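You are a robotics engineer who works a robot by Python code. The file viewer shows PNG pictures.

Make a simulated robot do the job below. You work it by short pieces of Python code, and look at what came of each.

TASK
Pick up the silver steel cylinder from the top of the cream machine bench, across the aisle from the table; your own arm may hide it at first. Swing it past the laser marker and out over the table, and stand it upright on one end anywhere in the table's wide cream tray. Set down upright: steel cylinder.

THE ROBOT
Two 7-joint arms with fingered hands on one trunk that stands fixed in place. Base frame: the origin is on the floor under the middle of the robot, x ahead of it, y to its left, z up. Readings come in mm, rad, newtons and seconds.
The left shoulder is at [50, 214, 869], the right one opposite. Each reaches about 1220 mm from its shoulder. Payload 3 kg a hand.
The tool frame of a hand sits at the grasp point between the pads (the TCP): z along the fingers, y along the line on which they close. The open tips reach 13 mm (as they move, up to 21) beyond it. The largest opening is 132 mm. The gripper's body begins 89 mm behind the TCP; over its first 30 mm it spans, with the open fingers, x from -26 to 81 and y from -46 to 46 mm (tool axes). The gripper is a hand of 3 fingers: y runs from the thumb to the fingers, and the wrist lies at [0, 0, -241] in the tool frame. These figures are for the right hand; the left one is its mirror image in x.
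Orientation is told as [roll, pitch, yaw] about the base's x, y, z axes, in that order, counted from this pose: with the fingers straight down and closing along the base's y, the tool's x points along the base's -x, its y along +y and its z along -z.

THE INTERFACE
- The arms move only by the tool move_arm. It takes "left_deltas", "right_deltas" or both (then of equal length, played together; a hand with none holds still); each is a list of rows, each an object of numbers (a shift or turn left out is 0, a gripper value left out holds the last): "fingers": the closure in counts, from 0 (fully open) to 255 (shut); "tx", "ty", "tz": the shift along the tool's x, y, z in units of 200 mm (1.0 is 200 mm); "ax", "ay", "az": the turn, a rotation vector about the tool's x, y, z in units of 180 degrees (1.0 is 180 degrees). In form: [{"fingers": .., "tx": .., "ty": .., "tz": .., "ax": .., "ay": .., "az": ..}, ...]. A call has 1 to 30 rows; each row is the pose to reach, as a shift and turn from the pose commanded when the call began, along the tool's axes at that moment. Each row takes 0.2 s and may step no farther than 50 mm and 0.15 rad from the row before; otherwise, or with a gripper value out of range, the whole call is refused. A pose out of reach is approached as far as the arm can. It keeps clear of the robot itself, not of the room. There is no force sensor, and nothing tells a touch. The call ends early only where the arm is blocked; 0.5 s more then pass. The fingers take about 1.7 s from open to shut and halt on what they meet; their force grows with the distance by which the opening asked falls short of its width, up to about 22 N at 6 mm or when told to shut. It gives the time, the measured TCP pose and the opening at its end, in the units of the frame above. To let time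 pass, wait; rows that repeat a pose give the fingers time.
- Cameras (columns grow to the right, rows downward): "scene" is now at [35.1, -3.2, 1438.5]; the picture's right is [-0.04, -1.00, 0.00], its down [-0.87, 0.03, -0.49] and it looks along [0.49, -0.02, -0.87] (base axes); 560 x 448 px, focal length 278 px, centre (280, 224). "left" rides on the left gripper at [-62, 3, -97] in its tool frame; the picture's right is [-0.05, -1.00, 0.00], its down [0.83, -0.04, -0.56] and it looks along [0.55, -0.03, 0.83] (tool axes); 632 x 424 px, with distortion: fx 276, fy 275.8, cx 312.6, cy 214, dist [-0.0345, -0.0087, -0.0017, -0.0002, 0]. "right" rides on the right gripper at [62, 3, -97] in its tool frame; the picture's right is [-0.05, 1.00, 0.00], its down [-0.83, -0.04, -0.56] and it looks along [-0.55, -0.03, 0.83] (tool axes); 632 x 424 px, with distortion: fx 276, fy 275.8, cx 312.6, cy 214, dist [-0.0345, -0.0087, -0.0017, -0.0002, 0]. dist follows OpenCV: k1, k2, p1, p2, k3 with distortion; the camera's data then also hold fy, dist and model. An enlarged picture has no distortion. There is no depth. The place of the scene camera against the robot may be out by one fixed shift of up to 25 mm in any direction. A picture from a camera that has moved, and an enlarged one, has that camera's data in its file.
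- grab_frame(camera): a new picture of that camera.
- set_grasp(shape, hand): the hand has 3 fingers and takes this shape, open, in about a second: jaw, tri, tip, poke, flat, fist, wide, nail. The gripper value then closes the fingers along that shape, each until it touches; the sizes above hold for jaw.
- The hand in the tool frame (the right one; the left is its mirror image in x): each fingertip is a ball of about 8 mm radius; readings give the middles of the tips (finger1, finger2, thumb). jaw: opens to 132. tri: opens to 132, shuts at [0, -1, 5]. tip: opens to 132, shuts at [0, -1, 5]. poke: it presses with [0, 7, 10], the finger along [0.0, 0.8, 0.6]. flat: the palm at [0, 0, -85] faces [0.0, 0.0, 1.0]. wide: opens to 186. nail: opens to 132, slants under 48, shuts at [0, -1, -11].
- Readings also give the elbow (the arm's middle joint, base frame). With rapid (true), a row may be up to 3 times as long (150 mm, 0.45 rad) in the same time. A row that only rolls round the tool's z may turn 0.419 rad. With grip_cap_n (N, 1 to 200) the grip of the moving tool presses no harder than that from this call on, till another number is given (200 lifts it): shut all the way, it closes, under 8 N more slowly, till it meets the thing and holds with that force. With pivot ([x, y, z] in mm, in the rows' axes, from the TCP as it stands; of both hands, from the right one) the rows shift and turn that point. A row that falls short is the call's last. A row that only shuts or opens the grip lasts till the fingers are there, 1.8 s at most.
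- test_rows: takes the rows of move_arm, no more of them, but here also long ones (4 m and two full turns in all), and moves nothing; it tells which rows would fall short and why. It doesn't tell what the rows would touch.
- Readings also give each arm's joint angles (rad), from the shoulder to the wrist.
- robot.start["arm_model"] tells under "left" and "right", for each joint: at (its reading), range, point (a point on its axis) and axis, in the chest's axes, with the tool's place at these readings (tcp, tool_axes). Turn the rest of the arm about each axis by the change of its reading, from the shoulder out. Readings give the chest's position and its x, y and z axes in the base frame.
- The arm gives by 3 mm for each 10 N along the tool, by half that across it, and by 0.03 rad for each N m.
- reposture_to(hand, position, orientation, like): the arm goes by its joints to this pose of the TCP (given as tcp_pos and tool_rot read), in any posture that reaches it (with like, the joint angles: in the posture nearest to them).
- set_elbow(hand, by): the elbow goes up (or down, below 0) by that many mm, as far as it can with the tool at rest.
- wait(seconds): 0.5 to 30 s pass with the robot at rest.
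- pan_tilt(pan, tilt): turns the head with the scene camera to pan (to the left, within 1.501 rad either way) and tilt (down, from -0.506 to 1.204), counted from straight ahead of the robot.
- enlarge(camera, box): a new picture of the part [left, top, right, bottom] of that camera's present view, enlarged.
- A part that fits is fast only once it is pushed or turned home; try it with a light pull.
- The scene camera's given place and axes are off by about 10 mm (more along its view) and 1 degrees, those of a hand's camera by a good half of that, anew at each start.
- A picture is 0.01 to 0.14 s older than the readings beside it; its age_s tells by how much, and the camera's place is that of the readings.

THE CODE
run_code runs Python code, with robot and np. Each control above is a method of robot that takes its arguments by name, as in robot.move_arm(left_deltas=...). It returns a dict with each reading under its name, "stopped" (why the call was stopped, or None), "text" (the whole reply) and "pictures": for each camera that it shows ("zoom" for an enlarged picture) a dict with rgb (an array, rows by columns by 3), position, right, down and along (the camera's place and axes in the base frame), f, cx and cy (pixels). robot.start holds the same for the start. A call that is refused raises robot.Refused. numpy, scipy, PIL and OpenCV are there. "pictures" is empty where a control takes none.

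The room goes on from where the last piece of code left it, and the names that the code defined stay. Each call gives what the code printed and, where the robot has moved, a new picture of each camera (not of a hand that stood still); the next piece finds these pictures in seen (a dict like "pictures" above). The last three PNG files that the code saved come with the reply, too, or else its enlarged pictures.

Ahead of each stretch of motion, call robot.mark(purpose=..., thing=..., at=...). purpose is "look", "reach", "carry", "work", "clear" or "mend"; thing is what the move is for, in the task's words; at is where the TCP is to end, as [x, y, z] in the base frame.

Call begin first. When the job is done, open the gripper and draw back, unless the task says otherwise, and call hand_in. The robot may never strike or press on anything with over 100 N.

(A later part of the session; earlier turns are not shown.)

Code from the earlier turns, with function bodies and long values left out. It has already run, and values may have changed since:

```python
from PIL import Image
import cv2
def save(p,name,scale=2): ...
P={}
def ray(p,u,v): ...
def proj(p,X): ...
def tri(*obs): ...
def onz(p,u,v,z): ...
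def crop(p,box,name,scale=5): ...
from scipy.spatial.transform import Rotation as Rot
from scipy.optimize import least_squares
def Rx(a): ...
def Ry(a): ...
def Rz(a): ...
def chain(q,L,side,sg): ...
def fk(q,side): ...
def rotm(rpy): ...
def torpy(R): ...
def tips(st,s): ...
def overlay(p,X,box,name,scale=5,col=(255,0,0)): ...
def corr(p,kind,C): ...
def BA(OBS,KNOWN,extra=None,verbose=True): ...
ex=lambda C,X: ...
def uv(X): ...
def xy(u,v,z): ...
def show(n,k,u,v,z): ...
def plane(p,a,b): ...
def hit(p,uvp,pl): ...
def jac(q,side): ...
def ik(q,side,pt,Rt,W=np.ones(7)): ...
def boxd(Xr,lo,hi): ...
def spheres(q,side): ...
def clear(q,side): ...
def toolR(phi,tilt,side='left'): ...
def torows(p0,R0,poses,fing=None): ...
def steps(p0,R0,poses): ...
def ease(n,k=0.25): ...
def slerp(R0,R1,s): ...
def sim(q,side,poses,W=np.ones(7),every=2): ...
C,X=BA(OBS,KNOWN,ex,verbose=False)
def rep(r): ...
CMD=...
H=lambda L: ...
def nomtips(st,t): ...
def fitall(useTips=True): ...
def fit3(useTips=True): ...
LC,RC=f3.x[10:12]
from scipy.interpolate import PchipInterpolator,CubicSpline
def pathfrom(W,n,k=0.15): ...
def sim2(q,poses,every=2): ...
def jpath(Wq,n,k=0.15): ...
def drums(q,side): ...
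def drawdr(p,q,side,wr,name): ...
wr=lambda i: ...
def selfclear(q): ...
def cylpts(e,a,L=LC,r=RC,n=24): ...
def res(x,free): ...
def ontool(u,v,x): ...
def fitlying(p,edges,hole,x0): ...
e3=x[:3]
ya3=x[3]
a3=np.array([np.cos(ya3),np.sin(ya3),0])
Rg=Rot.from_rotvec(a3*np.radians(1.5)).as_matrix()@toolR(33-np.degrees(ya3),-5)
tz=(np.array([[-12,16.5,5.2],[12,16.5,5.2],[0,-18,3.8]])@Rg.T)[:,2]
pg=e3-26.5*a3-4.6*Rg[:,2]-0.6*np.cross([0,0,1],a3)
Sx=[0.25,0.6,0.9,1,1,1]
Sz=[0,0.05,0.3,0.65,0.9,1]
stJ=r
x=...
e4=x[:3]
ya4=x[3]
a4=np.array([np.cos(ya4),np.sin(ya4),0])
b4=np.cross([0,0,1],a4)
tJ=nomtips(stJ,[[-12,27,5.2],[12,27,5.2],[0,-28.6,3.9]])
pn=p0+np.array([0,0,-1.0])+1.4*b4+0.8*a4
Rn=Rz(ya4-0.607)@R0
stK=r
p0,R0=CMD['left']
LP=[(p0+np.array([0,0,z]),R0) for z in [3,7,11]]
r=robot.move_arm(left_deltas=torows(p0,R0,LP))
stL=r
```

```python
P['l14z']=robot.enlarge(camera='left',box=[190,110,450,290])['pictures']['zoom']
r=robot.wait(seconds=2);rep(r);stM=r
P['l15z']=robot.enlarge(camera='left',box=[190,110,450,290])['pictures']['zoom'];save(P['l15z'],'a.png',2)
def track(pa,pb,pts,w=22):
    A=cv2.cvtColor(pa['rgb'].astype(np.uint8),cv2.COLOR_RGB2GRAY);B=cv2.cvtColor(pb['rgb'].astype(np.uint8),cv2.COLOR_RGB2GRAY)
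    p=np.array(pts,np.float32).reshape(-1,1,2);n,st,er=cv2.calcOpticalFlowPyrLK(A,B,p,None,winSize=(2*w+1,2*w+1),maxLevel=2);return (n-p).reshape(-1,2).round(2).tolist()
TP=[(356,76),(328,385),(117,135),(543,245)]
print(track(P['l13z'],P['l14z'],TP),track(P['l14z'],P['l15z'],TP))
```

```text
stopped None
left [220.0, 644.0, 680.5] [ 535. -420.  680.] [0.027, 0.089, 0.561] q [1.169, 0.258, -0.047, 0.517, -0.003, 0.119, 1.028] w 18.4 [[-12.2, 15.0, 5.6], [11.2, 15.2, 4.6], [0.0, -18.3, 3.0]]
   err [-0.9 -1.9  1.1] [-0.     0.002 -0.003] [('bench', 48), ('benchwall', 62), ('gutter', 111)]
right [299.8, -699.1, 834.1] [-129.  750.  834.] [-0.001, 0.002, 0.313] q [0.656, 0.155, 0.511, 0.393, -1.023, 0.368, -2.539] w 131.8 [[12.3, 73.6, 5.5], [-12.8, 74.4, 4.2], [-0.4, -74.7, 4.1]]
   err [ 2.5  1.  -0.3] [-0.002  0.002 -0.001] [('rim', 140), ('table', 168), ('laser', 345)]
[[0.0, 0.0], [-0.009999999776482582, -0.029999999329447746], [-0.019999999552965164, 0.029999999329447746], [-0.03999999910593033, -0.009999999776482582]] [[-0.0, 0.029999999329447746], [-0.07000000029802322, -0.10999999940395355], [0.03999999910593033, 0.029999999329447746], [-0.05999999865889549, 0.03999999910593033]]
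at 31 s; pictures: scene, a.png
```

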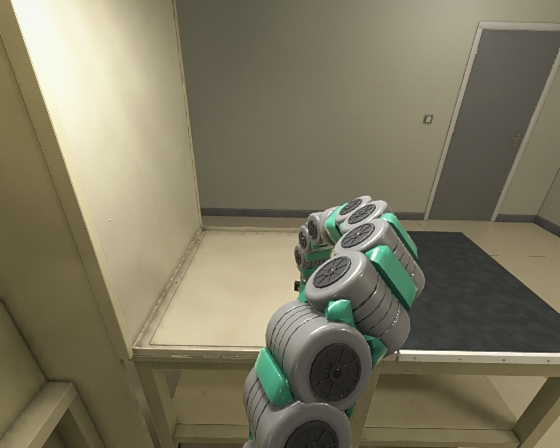

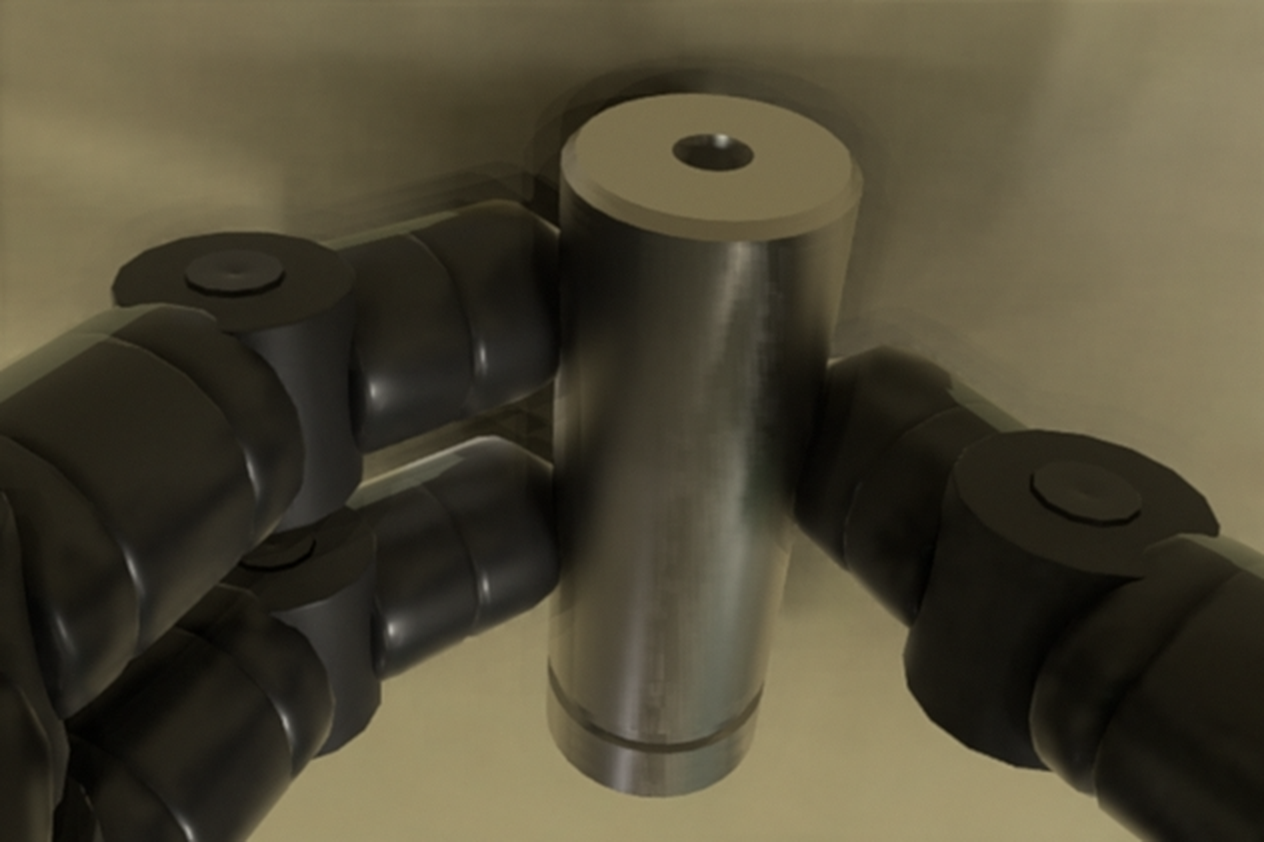

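```python
def totool(p,st,s='left'):
    q=corr(p,s[0],C);R=rotm(st[s+'_tool_rot']);t=np.array(st[s+'_tcp_pos']);q=dict(q)
    q['position']=R.T@(q['position']-t)
    for n in ['right','down','along']:q[n]=R.T@q[n]
    return q
def ringpts(e,a,s,r,n=360):
    b=np.cross(a,[0.01,0.02,1.0]) if abs(a[2])<0.9 else np.cross(a,[1.,0,0]);b/=np.linalg.norm(b);b2=np.cross(a,b);t=np.linspace(0,2*np.pi,n,endpoint=False)[:,None]
    return e-s*a+r*(np.cos(t)*b+np.sin(t)*b2)
def fithand(q,edges,hole,rings,x0=(-26,-1,0,0,0)):
    def ax(x):return Rz(x[4])@Ry(-x[3])@np.array([-1.,0,0])
    def res(x):
        e=x[:3];a=ax(x);r=[]
        for u,v in edges:
            o,d=ray(q,u,v);n=np.cross(d,a);r.append((abs((e-o)@n)/np.linalg.norm(n)-RC)/0.08)
        r+=list(proj(q,e)[0]-hole)
        for s,rr,pts in rings:
            pr=proj(q,ringpts(e,a,s,rr,2000))
            for p in pts:r.append(np.linalg.norm(pr-p,axis=1).min())
        return r
    g=least_squares(res,x0,diff_step=1e-3,x_scale=[1,1,1,.02,.02]);print(g.x[:3].round(2),np.degrees(g.x[3:]).round(2),g.fun.round(1));return g.x[:3],ax(g.x)
q12=totool(P['l12z'],stK)
e12,a12=fithand(q12,H([(564,160),(557,400),(550,600),(547,700),(863,180),(831,350),(797,520),(772,650),(759,715)]),(357.5,73.5),[(1,RC,H([(720,230),(620,212),(820,219)])),(LC-1,RC,H([(660,801)]))],(-26,-1,1,0.08,0.01))
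q15=totool(P['l15z'],stM)
eh,ah=fithand(q15,H([(560,165),(556,400),(551,600),(547,700),(862,185),(829,360),(795,530),(769,660),(758,715)]),(356.5,76),[(1,RC,H([(720,240),(620,221),(820,226)])),(LC-1,RC,H([(660,797)]))],(-26,-1,1,0.08,0.01))
for e_,a_,st in [(e12,a12,stK),(eh,ah,stM)]:
    R=rotm(st['left_tool_rot']);print('axis in tool',a_.round(3),'world',(R@a_).round(3),'ends z',(R@e_)[2]+st['left_tcp_pos'][2],(R@(e_-LC*a_))[2]+st['left_tcp_pos'][2])
overlay(q15,cylpts(eh,ah),(0,0,632,421),'a.png',2)
```

```text
[-28.25  -1.44  -0.04] [ 5.79 -0.4 ] [ 0.3 -0.5  0.1 -0.2 -0.2  0.7 -0.2  0.  -0.4 -0.1 -0.   0.8  1.1  0.4  0.2]
[-27.65  -0.07  -2.53] [ 7.16 -0.7 ] [ 1.  -0.9 -1.1  0.7 -0.3  0.9  0.2 -0.3 -0.6 -0.1 -0.2  0.5  0.6  0.4  0.3]
axis in tool [-0.995  0.007 -0.101] world [0.844 0.536 0.012] ends z 668.2852623806552 667.516623145883
axis in tool [-0.992  0.012 -0.125] world [0.841 0.539 0.036] ends z 680.5609976449609 678.2866924640904
at 31 s; pictures: a.png
```

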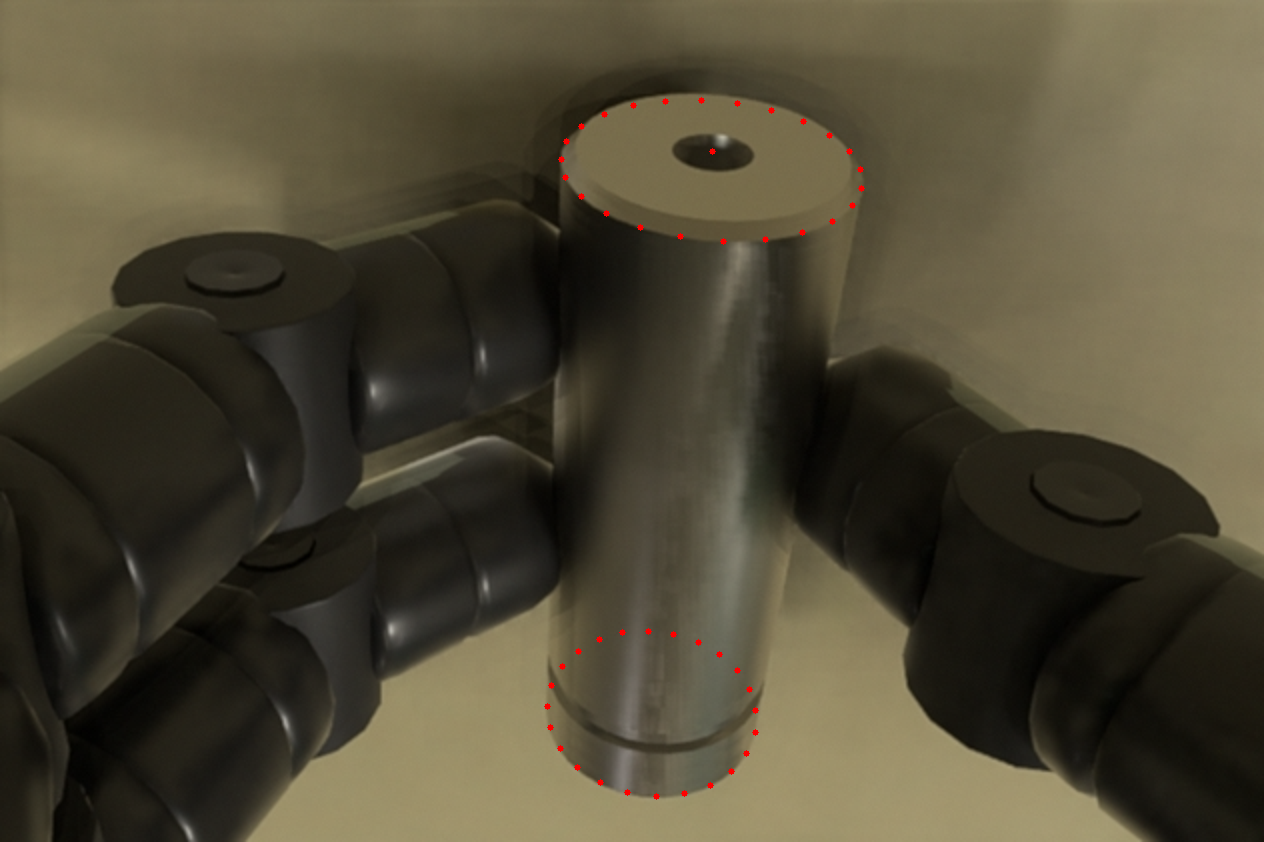

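```python
qM=ik(stM['left_joint angles'],'left',*CMD['left'])[0];print(qM.round(3))
qa=ik(qM,'left',CMD['left'][0]+xy(-6,6,60),CMD['left'][1])[0]
Wf=np.array([1,1,1e-3,1,1,1,1])
for v in [870,890,900,910,920]:
    q,e=ik([-0.95,0.5,0,0.18,0,-0.15,1.57],'left',xy(200,v,720),toolR(88,80),Wf);print(v,q.round(3),round(e,1))
qe1=ik([-0.95,0.4,0,0.25,0,0.05,1.57],'left',xy(200,765,815),toolR(88,45),Wf)[0];print(qe1.round(3))
qe=ik([-0.95,0.5,0,0.18,0,-0.15,1.57],'left',xy(200,885,775),toolR(88,80),Wf)[0];print(qe.round(3))
Wq=[qM,qa,[0.93,0.06,-0.03,0.56,0.0,0.28,1.2],[0.35,-0.11,0,0.59,0.0,0.36,1.4],[-0.33,-0.195,0,0.6,0,0.41,1.55],[-0.78,-0.12,0,0.595,0,0.33,1.6],[-0.9,0.14,0,0.48,0,0.2,1.6],qe1,qe]
LP=jpath(Wq,50,0.12);qs=sim2(qM,LP)
```

```text
[ 1.169  0.26  -0.047  0.515 -0.001  0.119  1.03 ]
870 [-0.952  0.579 -0.     0.133 -0.017 -0.174  1.584] 0.0
890 [-0.953  0.619 -0.     0.062 -0.02  -0.12   1.588] 0.0
900 [-0.953  0.646 -0.    -0.002 -0.03  -0.072  1.599] 34.2
910 [-0.954  0.646 -0.    -0.297  0.01   0.228  1.562] 500.7
920 [-0.954  0.646 -0.    -0.297  0.009  0.217  1.563] 514.0
[-0.946  0.383 -0.     0.247  0.045  0.073  1.517]
[-0.952  0.551 -0.     0.135 -0.017 -0.148  1.585]
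min rows 35.11517261061631
0 [ 537. -421.  688.] [ 1.17  0.25 -0.05  0.52 -0.    0.12  1.03] 0.0 [('bench', 55), ('benchwall', 61), ('gutter', 111), ('mast', 125)]
2 [ 533. -418.  725.] [ 1.16  0.22 -0.04  0.52 -0.    0.15  1.02] 0.0 [('benchwall', 65), ('bench', 92), ('gutter', 114), ('mast', 125)]
4 [ 523. -393.  781.] [ 1.13  0.17 -0.04  0.53  0.01  0.19  1.04] 0.0 [('benchwall', 73), ('mast', 125), ('gutter', 138), ('machine', 142)]
6 [ 508. -345.  839.] [ 1.05  0.12 -0.05  0.55  0.05  0.24  1.09] 0.0 [('benchwall', 86), ('mast', 125), ('machine', 142), ('wall', 158)]
8 [ 492. -293.  893.] [ 0.94  0.06 -0.06  0.56  0.09  0.28  1.13] 0.0 [('benchwall', 102), ('mast', 125), ('machine', 142), ('wall', 169)]
10 [ 481. -234.  941.] [ 0.81  0.01 -0.07  0.57  0.13  0.31  1.16] 0.0 [('benchwall', 125), ('mast', 125), ('head', 127), ('machine', 142)]
12 [ 463. -171.  981.] [ 0.64 -0.05 -0.08  0.58  0.16  0.33  1.19] 0.0 [('head', 75), ('mast', 92), ('machine', 142), ('chest', 161)]
14 [ 432. -109. 1014.] [ 0.44 -0.1  -0.09  0.59  0.2   0.36  1.21] 0.0 [('head', 42), ('mast', 63), ('machine', 142), ('laser', 160)]
16 [ 384.  -55. 1040.] [ 0.19 -0.14 -0.11  0.59  0.24  0.39  1.24] 0.0 [('head', 21), ('mast', 55), ('laser', 115), ('shield', 134)]
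18 [ 324.  -15. 1060.] [-0.09 -0.18 -0.14  0.6   0.27  0.41  1.27] 0.0 [('head', 24), ('mast', 71), ('shield', 84), ('laser', 86)]
20 [ 275.   18. 1065.] [-0.36 -0.19 -0.16  0.6   0.3   0.42  1.28] 0.0 [('head', 31), ('shield', 70), ('laser', 82), ('mast', 83)]
22 [ 241.   77. 1053.] [-0.62 -0.16 -0.17  0.6   0.34  0.39  1.3 ] 0.0 [('head', 29), ('laser', 71), ('mast', 84), ('shield', 85)]
24 [ 217.  143. 1023.] [-0.76 -0.11 -0.16  0.59  0.37  0.34  1.3 ] 0.0 [('head', 11), ('mast', 71), ('laser', 82), ('shield', 107)]
26 [214. 213. 991.] [-0.79 -0.04 -0.15  0.57  0.38  0.3   1.31] 0.0 [('head', 8), ('mast', 67), ('laser', 89), ('shield', 108)]
28 [213. 281. 955.] [-0.81  0.03 -0.14  0.54  0.4   0.27  1.32] 0.0 [('head', 15), ('mast', 72), ('laser', 91), ('shield', 109)]
30 [212. 346. 915.] [-0.81  0.09 -0.14  0.51  0.41  0.24  1.33] 0.0 [('head', 44), ('mast', 80), ('laser', 100), ('shield', 111)]
32 [210. 412. 875.] [-0.81  0.15 -0.14  0.47  0.42  0.21  1.34] 0.0 [('head', 73), ('mast', 96), ('laser', 108), ('shield', 120)]
34 [208. 485. 851.] [-0.8   0.2  -0.14  0.43  0.42  0.18  1.34] 0.0 [('head', 107), ('mast', 110), ('laser', 113), ('right', 120)]
36 [205. 561. 839.] [-0.78  0.24 -0.15  0.38  0.42  0.16  1.36] 0.0 [('right', 114), ('laser', 115), ('mast', 120), ('shield', 136)]
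38 [203. 637. 832.] [-0.75  0.29 -0.17  0.33  0.4   0.14  1.39] 0.0 [('right', 108), ('laser', 111), ('mast', 121), ('shield', 132)]
40 [200. 714. 827.] [-0.68  0.34 -0.22  0.27  0.34  0.11  1.47] 0.0 [('right', 108), ('laser', 113), ('shield', 114), ('mast', 125)]
42 [201. 787. 805.] [-0.69  0.41 -0.2   0.21  0.03  0.07  1.72] 0.0 [('rim', 99), ('shield', 103), ('right', 120), ('table', 123)]
44 [203. 849. 784.] [-1.04  0.48  0.07  0.18 -0.4  -0.02  1.92] 0.0 [('mast', 93), ('table', 94), ('rim', 95), ('right', 97)]
46 [203. 877. 778.] [-1.18  0.53  0.16  0.13 -0.37 -0.08  1.9 ] 0.0 [('mast', 73), ('rim', 75), ('right', 76), ('table', 80)]
48 [201. 884. 776.] [-1.23  0.56  0.19  0.11 -0.33 -0.12  1.9 ] 0.0 [('rim', 57), ('mast', 64), ('right', 67), ('table', 73)]
49 [200. 885. 775.] [-1.24  0.57  0.2   0.1  -0.32 -0.13  1.9 ] 0.0 [('rim', 51), ('mast', 63), ('right', 66), ('table', 71)]
at 31 s; pictures: none, as the robot has not moved
```

```python
def solvefree(p,tilt,q5,q0):
    def res(x):
        q=[x[0],x[1],0,x[2],q5,x[3],x[4]];pp,R,_,_=fk(q,'left')
        return np.concatenate([pp-p,300*Rot.from_matrix(R.T@toolR(x[5],tilt)).as_rotvec()])
    g=least_squares(res,[q0[0],q0[1],q0[3],q0[5],q0[6],88]);x=g.x;print('heading',x[5].round(1),'cost',round(g.cost,3));return np.array([x[0],x[1],0,x[2],q5,x[3],x[4]])
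qe1=solvefree(xy(200,770,810),48,0.26,qe1);qe=solvefree(xy(200,872,772),80,0.26,qe);print(qe1.round(2),qe.round(2))
Wq=[qM,qa,[0.93,0.06,-0.03,0.56,0.0,0.28,1.03],[0.35,-0.11,-0.01,0.59,0.0,0.36,1.03],[-0.33,-0.195,0,0.6,0,0.41,1.03],[-0.8,-0.12,0,0.595,0.02,0.33,1.05],[-0.92,0.14,0,0.48,0.12,0.18,1.16],qe1,qe]
LPall=jpath(Wq,50,0.12);qs=sim2(qM,LPall)
```

```text
heading 89.2 cost 0.0
heading 82.4 cost 0.0
[-0.94  0.39  0.    0.26  0.26  0.04  1.28] [-0.99  0.54  0.    0.16  0.26 -0.18  1.37]
min rows 35.855551163163625
0 [ 537. -421.  688.] [ 1.17  0.25 -0.05  0.52 -0.    0.12  1.03] 0.0 [('bench', 55), ('benchwall', 61), ('gutter', 111), ('mast', 125)]
2 [ 533. -417.  726.] [ 1.16  0.22 -0.04  0.52 -0.    0.15  1.02] 0.0 [('benchwall', 65), ('bench', 93), ('gutter', 114), ('mast', 125)]
4 [ 523. -392.  783.] [ 1.12  0.17 -0.04  0.53  0.    0.19  1.02] 0.0 [('benchwall', 73), ('mast', 125), ('gutter', 140), ('machine', 142)]
6 [ 507. -343.  842.] [ 1.04  0.12 -0.04  0.55  0.01  0.24  1.02] 0.0 [('benchwall', 87), ('mast', 125), ('machine', 142), ('wall', 157)]
8 [ 491. -289.  897.] [ 0.93  0.06 -0.04  0.56  0.02  0.28  1.02] 0.0 [('benchwall', 104), ('mast', 125), ('machine', 142), ('wall', 171)]
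10 [ 479. -229.  946.] [ 0.78 -0.   -0.04  0.57  0.03  0.31  1.01] 0.0 [('head', 124), ('mast', 125), ('benchwall', 138), ('machine', 142)]
12 [ 459. -165.  987.] [ 0.59 -0.06 -0.04  0.58  0.04  0.34  0.99] 0.0 [('head', 75), ('mast', 92), ('machine', 142), ('chest', 160)]
14 [ 425. -103. 1020.] [ 0.38 -0.11 -0.04  0.59  0.06  0.36  0.98] 0.0 [('head', 53), ('mast', 74), ('machine', 142), ('laser', 155)]
16 [ 380.  -53. 1043.] [ 0.15 -0.15 -0.04  0.59  0.07  0.38  0.97] 0.0 [('head', 46), ('mast', 86), ('shield', 111), ('laser', 112)]
18 [ 330.  -19. 1058.] [-0.08 -0.18 -0.04  0.6   0.08  0.4   0.96] 0.0 [('head', 57), ('shield', 74), ('laser', 88), ('mast', 110)]
20 [ 286.    8. 1066.] [-0.31 -0.2  -0.05  0.6   0.09  0.41  0.95] 0.0 [('head', 66), ('shield', 82), ('laser', 84), ('mast', 123)]
22 [ 251.   52. 1060.] [-0.55 -0.18 -0.05  0.6   0.1   0.39  0.94] 0.0 [('head', 69), ('laser', 75), ('shield', 102), ('mast', 125)]
24 [ 215.  117. 1038.] [-0.76 -0.13 -0.05  0.6   0.13  0.34  0.95] 0.0 [('head', 52), ('laser', 81), ('shield', 107), ('mast', 115)]
26 [ 199.  187. 1007.] [-0.84 -0.07 -0.05  0.58  0.16  0.3   0.97] 0.0 [('head', 35), ('laser', 92), ('mast', 104), ('shield', 117)]
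28 [191. 259. 976.] [-0.86 -0.   -0.04  0.55  0.19  0.26  1.  ] 0.0 [('head', 37), ('laser', 94), ('mast', 101), ('shield', 121)]
30 [185. 329. 941.] [-0.88  0.06 -0.04  0.52  0.22  0.23  1.03] 0.0 [('head', 47), ('laser', 99), ('mast', 101), ('shield', 123)]
32 [182. 397. 902.] [-0.89  0.12 -0.04  0.49  0.24  0.19  1.06] 0.0 [('head', 71), ('laser', 102), ('mast', 105), ('shield', 125)]
34 [182. 467. 868.] [-0.9   0.18 -0.04  0.45  0.27  0.16  1.1 ] 0.0 [('head', 99), ('laser', 103), ('mast', 110), ('shield', 126)]
36 [183. 543. 849.] [-0.9   0.23 -0.04  0.41  0.29  0.14  1.13] 0.0 [('laser', 100), ('mast', 110), ('shield', 127), ('right', 127)]
38 [187. 621. 837.] [-0.89  0.27 -0.04  0.36  0.31  0.11  1.17] 0.0 [('laser', 102), ('mast', 111), ('right', 123), ('shield', 125)]
40 [192. 699. 828.] [-0.89  0.33 -0.04  0.31  0.33  0.08  1.22] 0.0 [('laser', 110), ('mast', 111), ('right', 115), ('shield', 124)]
42 [201. 774. 808.] [-0.88  0.39 -0.05  0.25  0.28  0.04  1.31] 0.0 [('rim', 99), ('right', 109), ('mast', 111), ('shield', 123)]
44 [206. 836. 780.] [-0.97  0.46  0.01  0.2   0.23 -0.04  1.35] 0.0 [('rim', 87), ('table', 90), ('mast', 101), ('right', 102)]
46 [204. 864. 773.] [-0.99  0.51  0.01  0.18  0.25 -0.12  1.36] 0.0 [('rim', 67), ('table', 75), ('mast', 99), ('right', 100)]
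48 [201. 871. 772.] [-0.99  0.53  0.    0.16  0.26 -0.16  1.37] 0.0 [('rim', 53), ('table', 70), ('right', 97), ('mast', 98)]
49 [200. 872. 772.] [-1.    0.54  0.    0.16  0.26 -0.18  1.37] 0.0 [('rim', 49), ('table', 68), ('right', 96), ('mast', 98)]
at 31 s; pictures: none, as the robot has not moved
```

```python
def jsub(Wq,t0,t1,n,k=0.2):
    Wq=np.array(Wq,float);t=np.arange(len(Wq));f=PchipInterpolator(t,Wq)
    tt=np.linspace(t0,t1,400);ps=[fk(w,'left')[:2] for w in f(tt)]
    ds=[max(np.linalg.norm(b[0]-a[0])/50,Rot.from_matrix(a[1].T@b[1]).magnitude()/0.15) for a,b in zip(ps,ps[1:])]
    s=np.concatenate([[0],np.cumsum(ds)]);print('min rows',s[-1])
    return [fk(f(np.interp(x*s[-1],s,tt)),'left')[:2] for x in ease(n,k)]
LP=jsub(Wq,0,3.1,17,0.28);qs=sim2(qM,LP,4);print(steps(*CMD['left'],LP))
LP2=jsub(Wq,3.1,8,30,0.12);print(steps(*LP[-1],LP2))
rows=torows(*CMD['left'],LP)
t=robot.test_rows(left_deltas=rows);print(t['text'])
t2=robot.test_rows(left_deltas=torows(*CMD['left'],LPall[1::2]));print(t2['text'])
if t['text'].startswith('every row is in reach') and t2['text'].startswith('every row is in reach'):
    robot.mark(purpose="carry",thing="steel cylinder",at=LP[-1][0].tolist())
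    r=robot.move_arm(left_deltas=rows);CMD['left']=LP[-1];rep(r);stN=r
    P['l16z']=robot.enlarge(camera='left',box=[190,110,450,290])['pictures']['zoom'];save(P['l16z'],'a.png',2);print(track(P['l15z'],P['l16z'],TP,12))
```

```text
min rows 10.670420064213301
0 [ 537. -421.  689.] [ 1.17  0.25 -0.05  0.52 -0.    0.13  1.03] 0.0 [('bench', 56), ('benchwall', 61), ('gutter', 111), ('mast', 125)]
4 [ 519. -381.  797.] [ 1.11  0.16 -0.04  0.54  0.    0.2   1.02] 0.0 [('benchwall', 76), ('mast', 125), ('machine', 142), ('gutter', 150)]
8 [ 488. -276.  909.] [ 0.9   0.04 -0.04  0.56  0.02  0.29  1.01] 0.0 [('benchwall', 109), ('mast', 125), ('machine', 142), ('head', 160)]
12 [ 452. -150.  996.] [ 0.55 -0.07 -0.04  0.58  0.05  0.34  0.99] 0.0 [('head', 67), ('mast', 85), ('machine', 142), ('chest', 159)]
16 [ 409.  -82. 1029.] [ 0.29 -0.12 -0.04  0.59  0.06  0.37  0.98] 0.0 [('head', 51), ('mast', 77), ('laser', 137), ('machine', 142)]
(np.float64(39.34066473164569), 0.10304380893957941)
min rows 25.18572962032542
(np.float64(45.96322992715417), 0.13787667698962186)
every row is in reach
left fingertips at the last pose, as now bent (base frame): [[314.0, 303.0, 1026.0], [291.0, 309.0, 1025.0], [294.0, 274.0, 1026.0]]
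every row is in reach
left fingertips at the last pose, as now bent (base frame): [[658.0, -619.0, 783.0], [656.0, -615.0, 760.0], [631.0, -637.0, 772.0]]
stopped None
left [299.5, 291.3, 1029.9] [ 410.  -81. 1030.] [0.032, -0.023, -0.251] q [0.29, -0.12, -0.026, 0.59, 0.038, 0.37, 0.997] w 18.5 [[-12.2, 15.0, 5.6], [11.2, 15.2, 4.6], [0.0, -18.3, 3.0]]
   err [ 1.4 -0.3  0.5] [-0.002  0.005 -0.001] [('laser', 137), ('machine', 142), ('shield', 147)]
right [299.8, -699.1, 834.1] [-129.  750.  834.] [-0.001, 0.002, 0.313] q [0.656, 0.155, 0.51, 0.393, -1.023, 0.368, -2.539] w 131.8 [[12.3, 73.6, 5.5], [-12.8, 74.4, 4.2], [-0.4, -74.7, 4.1]]
   err [ 2.5  1.  -0.3] [-0.002  0.002 -0.001] [('rim', 141), ('table', 169), ('laser', 345)]
[[10.529999732971191, 4.78000020980835], [-12.649999618530273, 90.6500015258789], [9.520000457763672, 7.570000171661377], [-20.170000076293945, 18.43000030517578]]
at 35 s; pictures: scene, left, a.png
```

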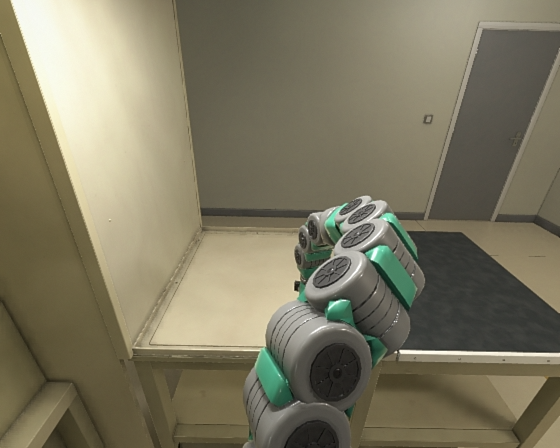

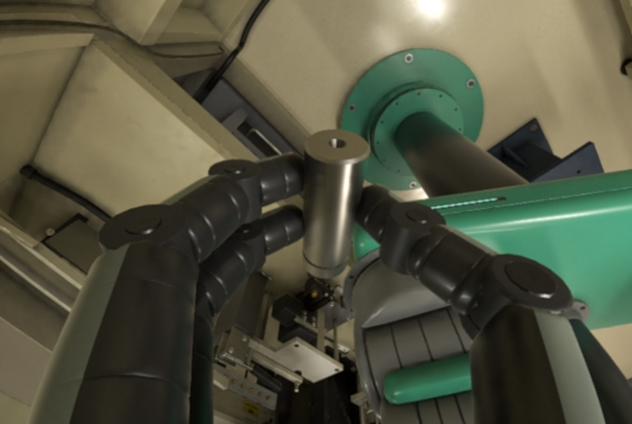

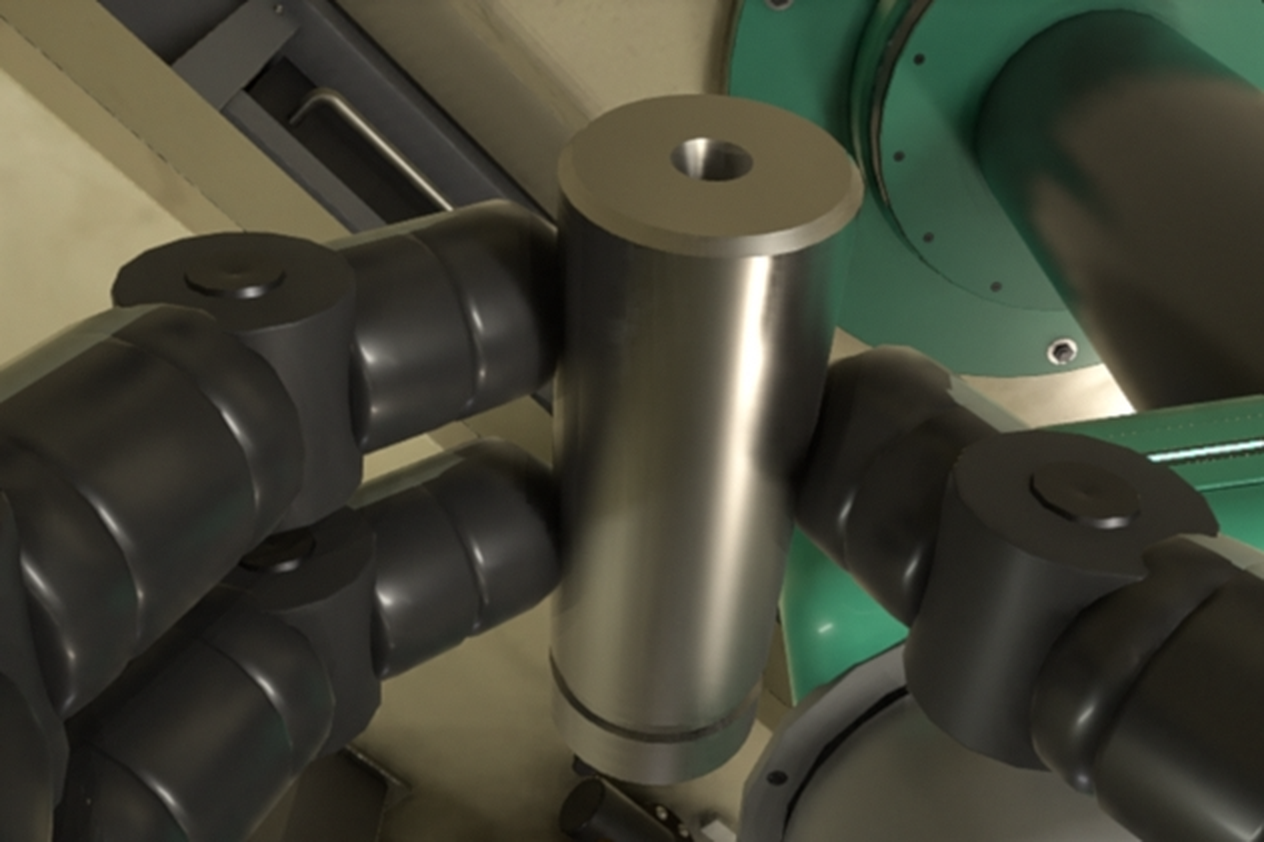

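```python
q16=totool(P['l16z'],stN)
e16,a16=fithand(q16,H([(558,172),(555,400),(552,600),(552,700),(864,190),(829,360),(795,530),(765,660),(755,715)]),(356,79.5),[(1,RC,H([(720,257),(620,238),(820,243)])),(LC-1,RC,H([(660,783)]))],(-26,-1,-2,0.15,-0.01))
T=np.array([[-12.2,15.3,5.2],[11.8,15.3,5.0],[0,-18.3,3.3]])
for e_,a_ in [(e12,a12),(eh,ah),(e16,a16)]:
    d=T-e_;s=d@a_;perp=d-s[:,None]*a_;print('along',s.round(1),'dist',np.linalg.norm(perp,axis=1).round(1),'angle',np.degrees(np.arctan2(perp[:,2],np.abs(perp[:,1]))).round(1))
P['l17z']=robot.enlarge(camera='left',box=[190,110,450,290])['pictures']['zoom'];print(track(P['l16z'],P['l17z'],TP,12))
overlay(q16,np.vstack([cylpts(e16,a16),T]),(0,0,632,421),'a.png',2)
P['l17y']=robot.enlarge(camera='left',box=[260,140,400,240])['pictures']['zoom']
im=(255*(P['l17y']['rgb']/255.)**0.55).astype(np.uint8);Image.fromarray(im).resize((1264,842),Image.BICUBIC).save('b.png')
```

```text
[-27.15  -0.29  -2.86] [10.38 -1.1 ] [ 0.5  0.1  0.  -2.   0.2  0.2  1.3 -2.3 -0.8 -0.1  0.5  1.1  0.4  0.6  1.5]
along [-16.4 -40.2 -28.6] dist [17.2 17.  16.7] angle [12.   3.3  1.6]
along [-16.1 -39.9 -28.4] dist [16.6 16.1 18. ] angle [20.2  9.2  7.3]
along [-15.9 -39.4 -28.2] dist [16.7 16.4 17.5] angle [18.1  2.7  3.6]
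[[0.029999999329447746, 0.019999999552965164], [-0.10000000149011612, 0.11999999731779099], [-0.019999999552965164, -0.03999999910593033], [-0.25, -0.029999999329447746]]
at 35 s; pictures: a.png, b.png
```

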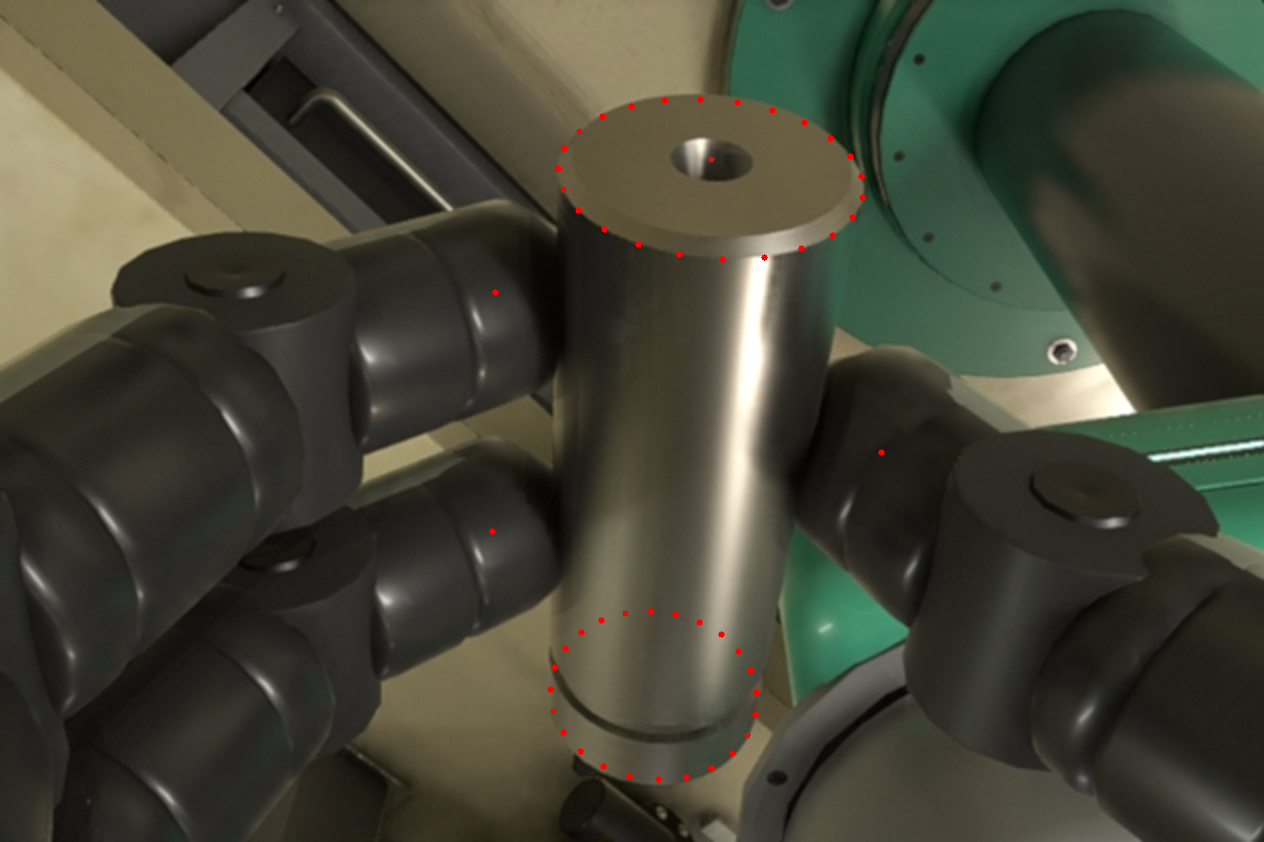

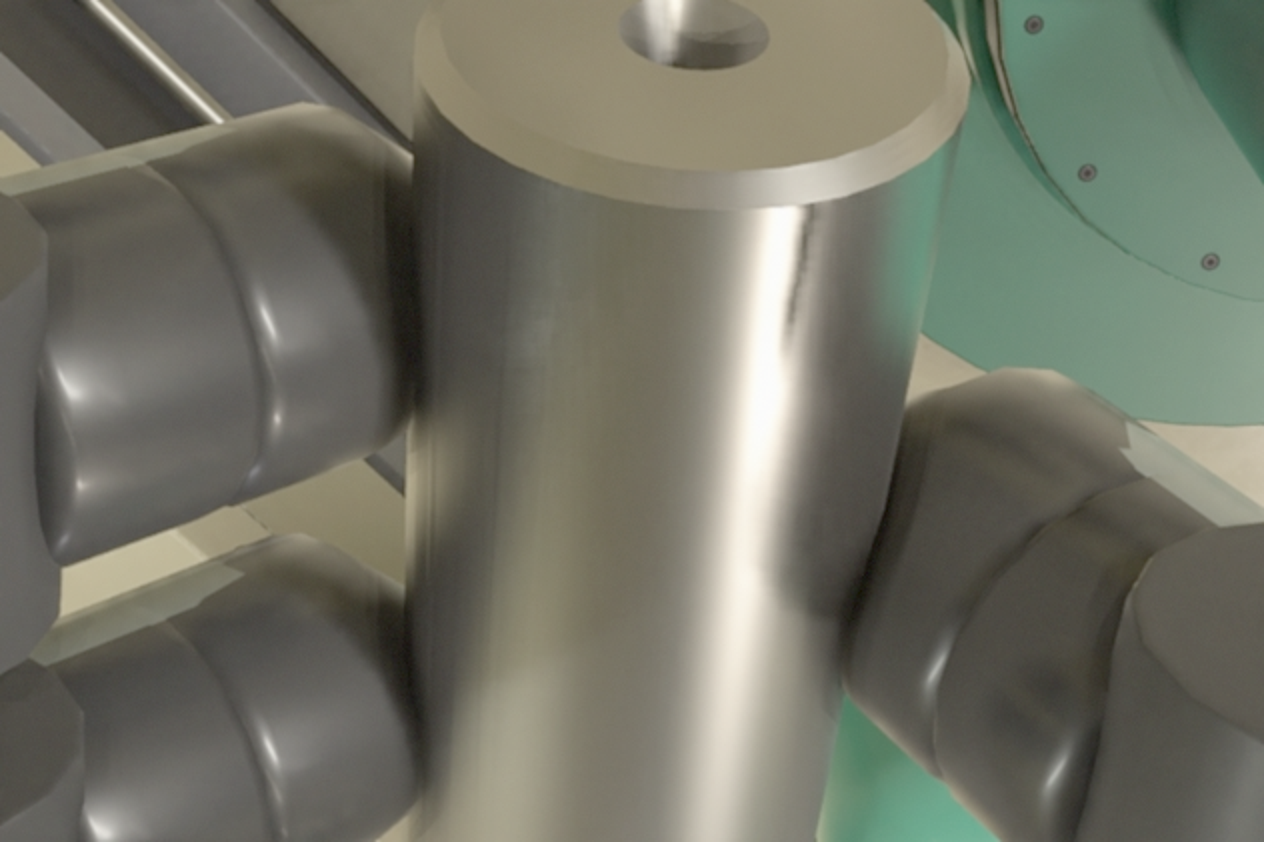

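```python
for k in ['l12z','l13z','l14z','l15z','l16z','l17z']:print(k,P[k]['position'],P[k]['age_s'])
print(stK['time_s'],stL['time_s'],stM['time_s'],stN['time_s'])
def g(p):return cv2.GaussianBlur(p['rgb'].astype(np.float32).mean(2),(0,0),1.5)
d1=g(P['l14z'])/g(P['l14z']).mean()-g(P['l13z'])/g(P['l13z']).mean();d2=g(P['l15z'])/g(P['l15z']).mean()-g(P['l14z'])/g(P['l14z']).mean()
Image.fromarray(np.clip(128+1200*np.vstack([d1,d2]),0,255).astype(np.uint8)).save('a.png')
Z=[Image.fromarray(P[k]['rgb'].astype(np.uint8)).crop((260,30,450,140)).resize((950,550),Image.BICUBIC) for k in ['l15z','l16z']]
Image.fromarray(np.vstack([np.array(z) for z in Z])).save('b.png')
Z=[Image.fromarray(P[k]['rgb'].astype(np.uint8)).crop((240,310,430,420)).resize((950,550),Image.BICUBIC) for k in ['l15z','l16z']]
Image.fromarray(np.vstack([np.array(z) for z in Z])).save('c.png')
```

```text
l12z [281.9 683.3 761.7] 0.048
l13z [280.  683.5 772.5] 0.047
l14z [280.  683.5 772.5] 0.047
l15z [280.  683.6 773. ] 0.045
l16z [ 358.8  277.2 1128.8] 0.026
l17z [ 358.8  277.2 1128.8] 0.026
27.8 28.9 30.9 34.6
at 35 s; pictures: a.png, b.png, c.png
```

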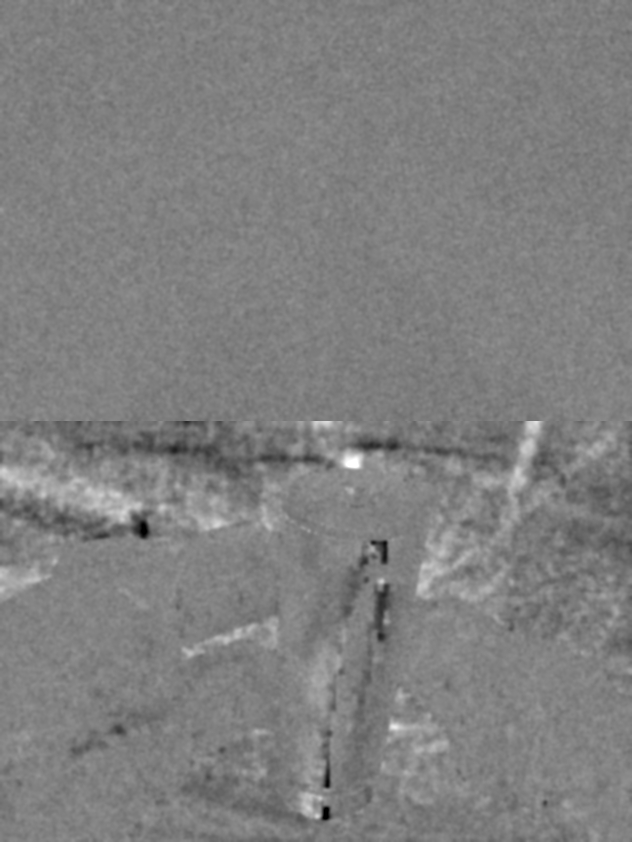

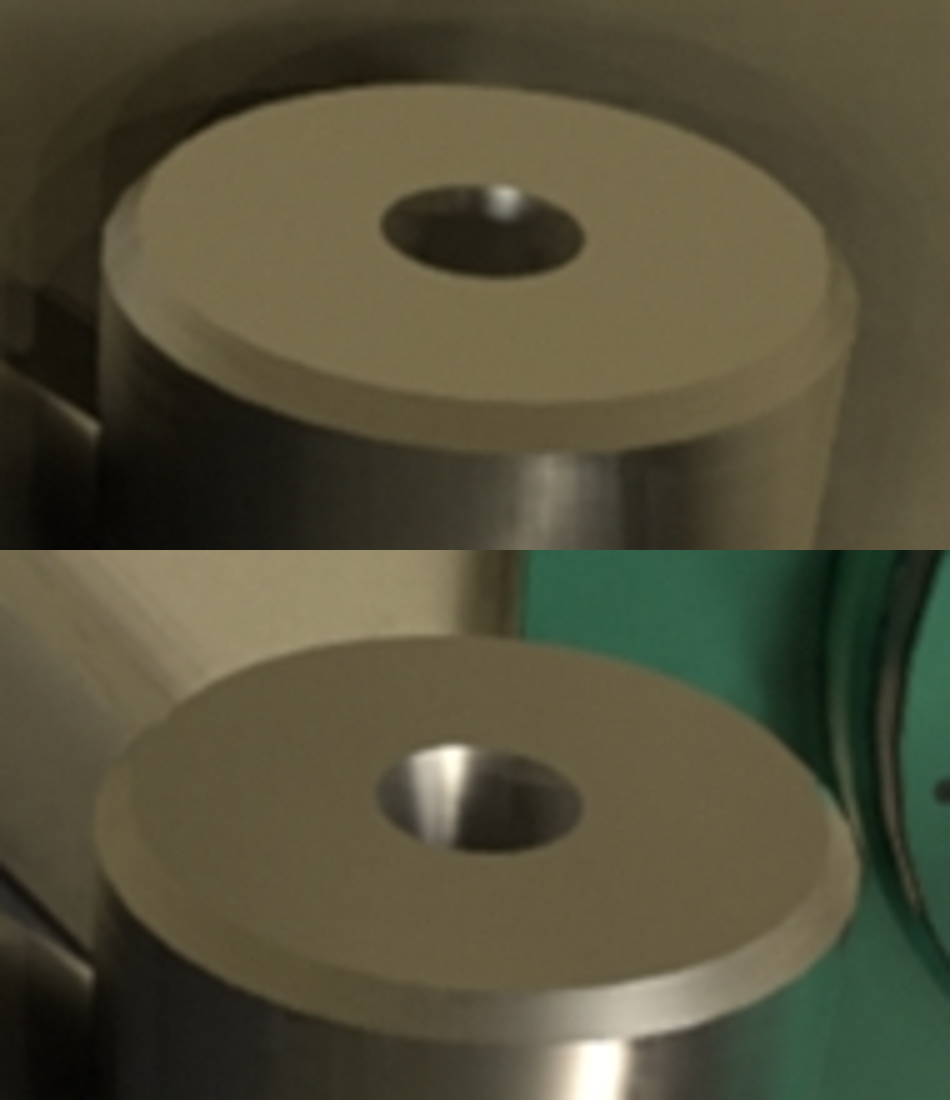

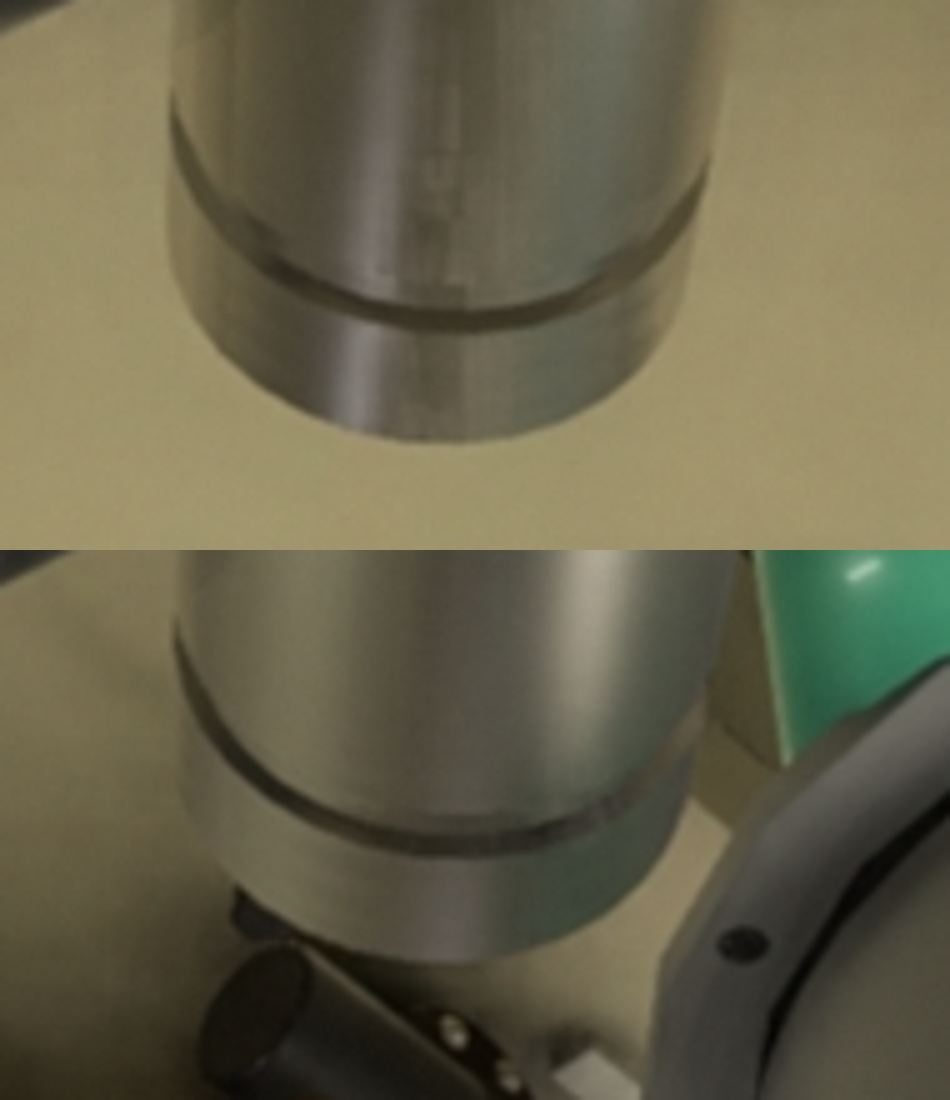

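```python
fW=PchipInterpolator(np.arange(len(Wq)),np.array(Wq,float))
LP=[fk(fW(t),'left')[:2] for t in np.linspace(3.1,3.16,5)[1:]];print(steps(*CMD['left'],LP))
P['l18a']=robot.enlarge(camera='left',box=[280,115,390,190])['pictures']['zoom'];P['l18b']=robot.enlarge(camera='left',box=[270,220,380,295])['pictures']['zoom']
robot.mark(purpose="carry",thing="steel cylinder",at=LP[-1][0].tolist())
r=robot.move_arm(left_deltas=torows(*CMD['left'],LP));CMD['left']=LP[-1];rep(r);stO=r;print(r['time_s'])
P['l19z']=robot.enlarge(camera='left',box=[190,110,450,290])['pictures']['zoom']
P['l19a']=robot.enlarge(camera='left',box=[280,115,390,190])['pictures']['zoom'];P['l19b']=robot.enlarge(camera='left',box=[270,220,380,295])['pictures']['zoom']
print(track(P['l17z'],P['l19z'],[(356,80),(310,115),(400,122),(300,362),(330,368),(117,138)],10))
Image.fromarray(np.vstack([np.hstack([P['l18a']['rgb'],P['l19a']['rgb']]),np.hstack([P['l18b']['rgb'],P['l19b']['rgb']])]).astype(np.uint8)).save('a.png')
```

```text
(np.float64(3.1635957615940145), 0.010468417474523636)
stopped None
left [297.3, 280.0, 1034.1] [ 402.  -73. 1034.] [0.035, -0.027, -0.29] q [0.246, -0.127, -0.03, 0.59, 0.045, 0.374, 0.997] w 18.5 [[-12.2, 15.0, 5.6], [11.2, 15.2, 4.6], [0.0, -18.3, 3.0]]
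   err [1.  0.2 0.7] [0.    0.006 0.001] [('laser', 128), ('shield', 135), ('machine', 142)]
right [299.8, -699.0, 834.1] [-129.  750.  834.] [-0.001, 0.002, 0.313] q [0.656, 0.155, 0.51, 0.393, -1.023, 0.368, -2.539] w 131.8 [[12.3, 73.6, 5.5], [-12.8, 74.4, 4.2], [-0.4, -74.7, 4.1]]
   err [ 2.5  1.1 -0.3] [-0.002  0.002 -0.001] [('rim', 141), ('table', 169), ('laser', 345)]
35.7
[[0.1899999976158142, 0.23000000417232513], [-0.3700000047683716, 0.03999999910593033], [0.6899999976158142, 0.09000000357627869], [0.009999999776482582, -0.14000000059604645], [21.190000534057617, -2.3399999141693115], [-0.10999999940395355, 0.029999999329447746]]
at 36 s; pictures: scene, left, a.png
```

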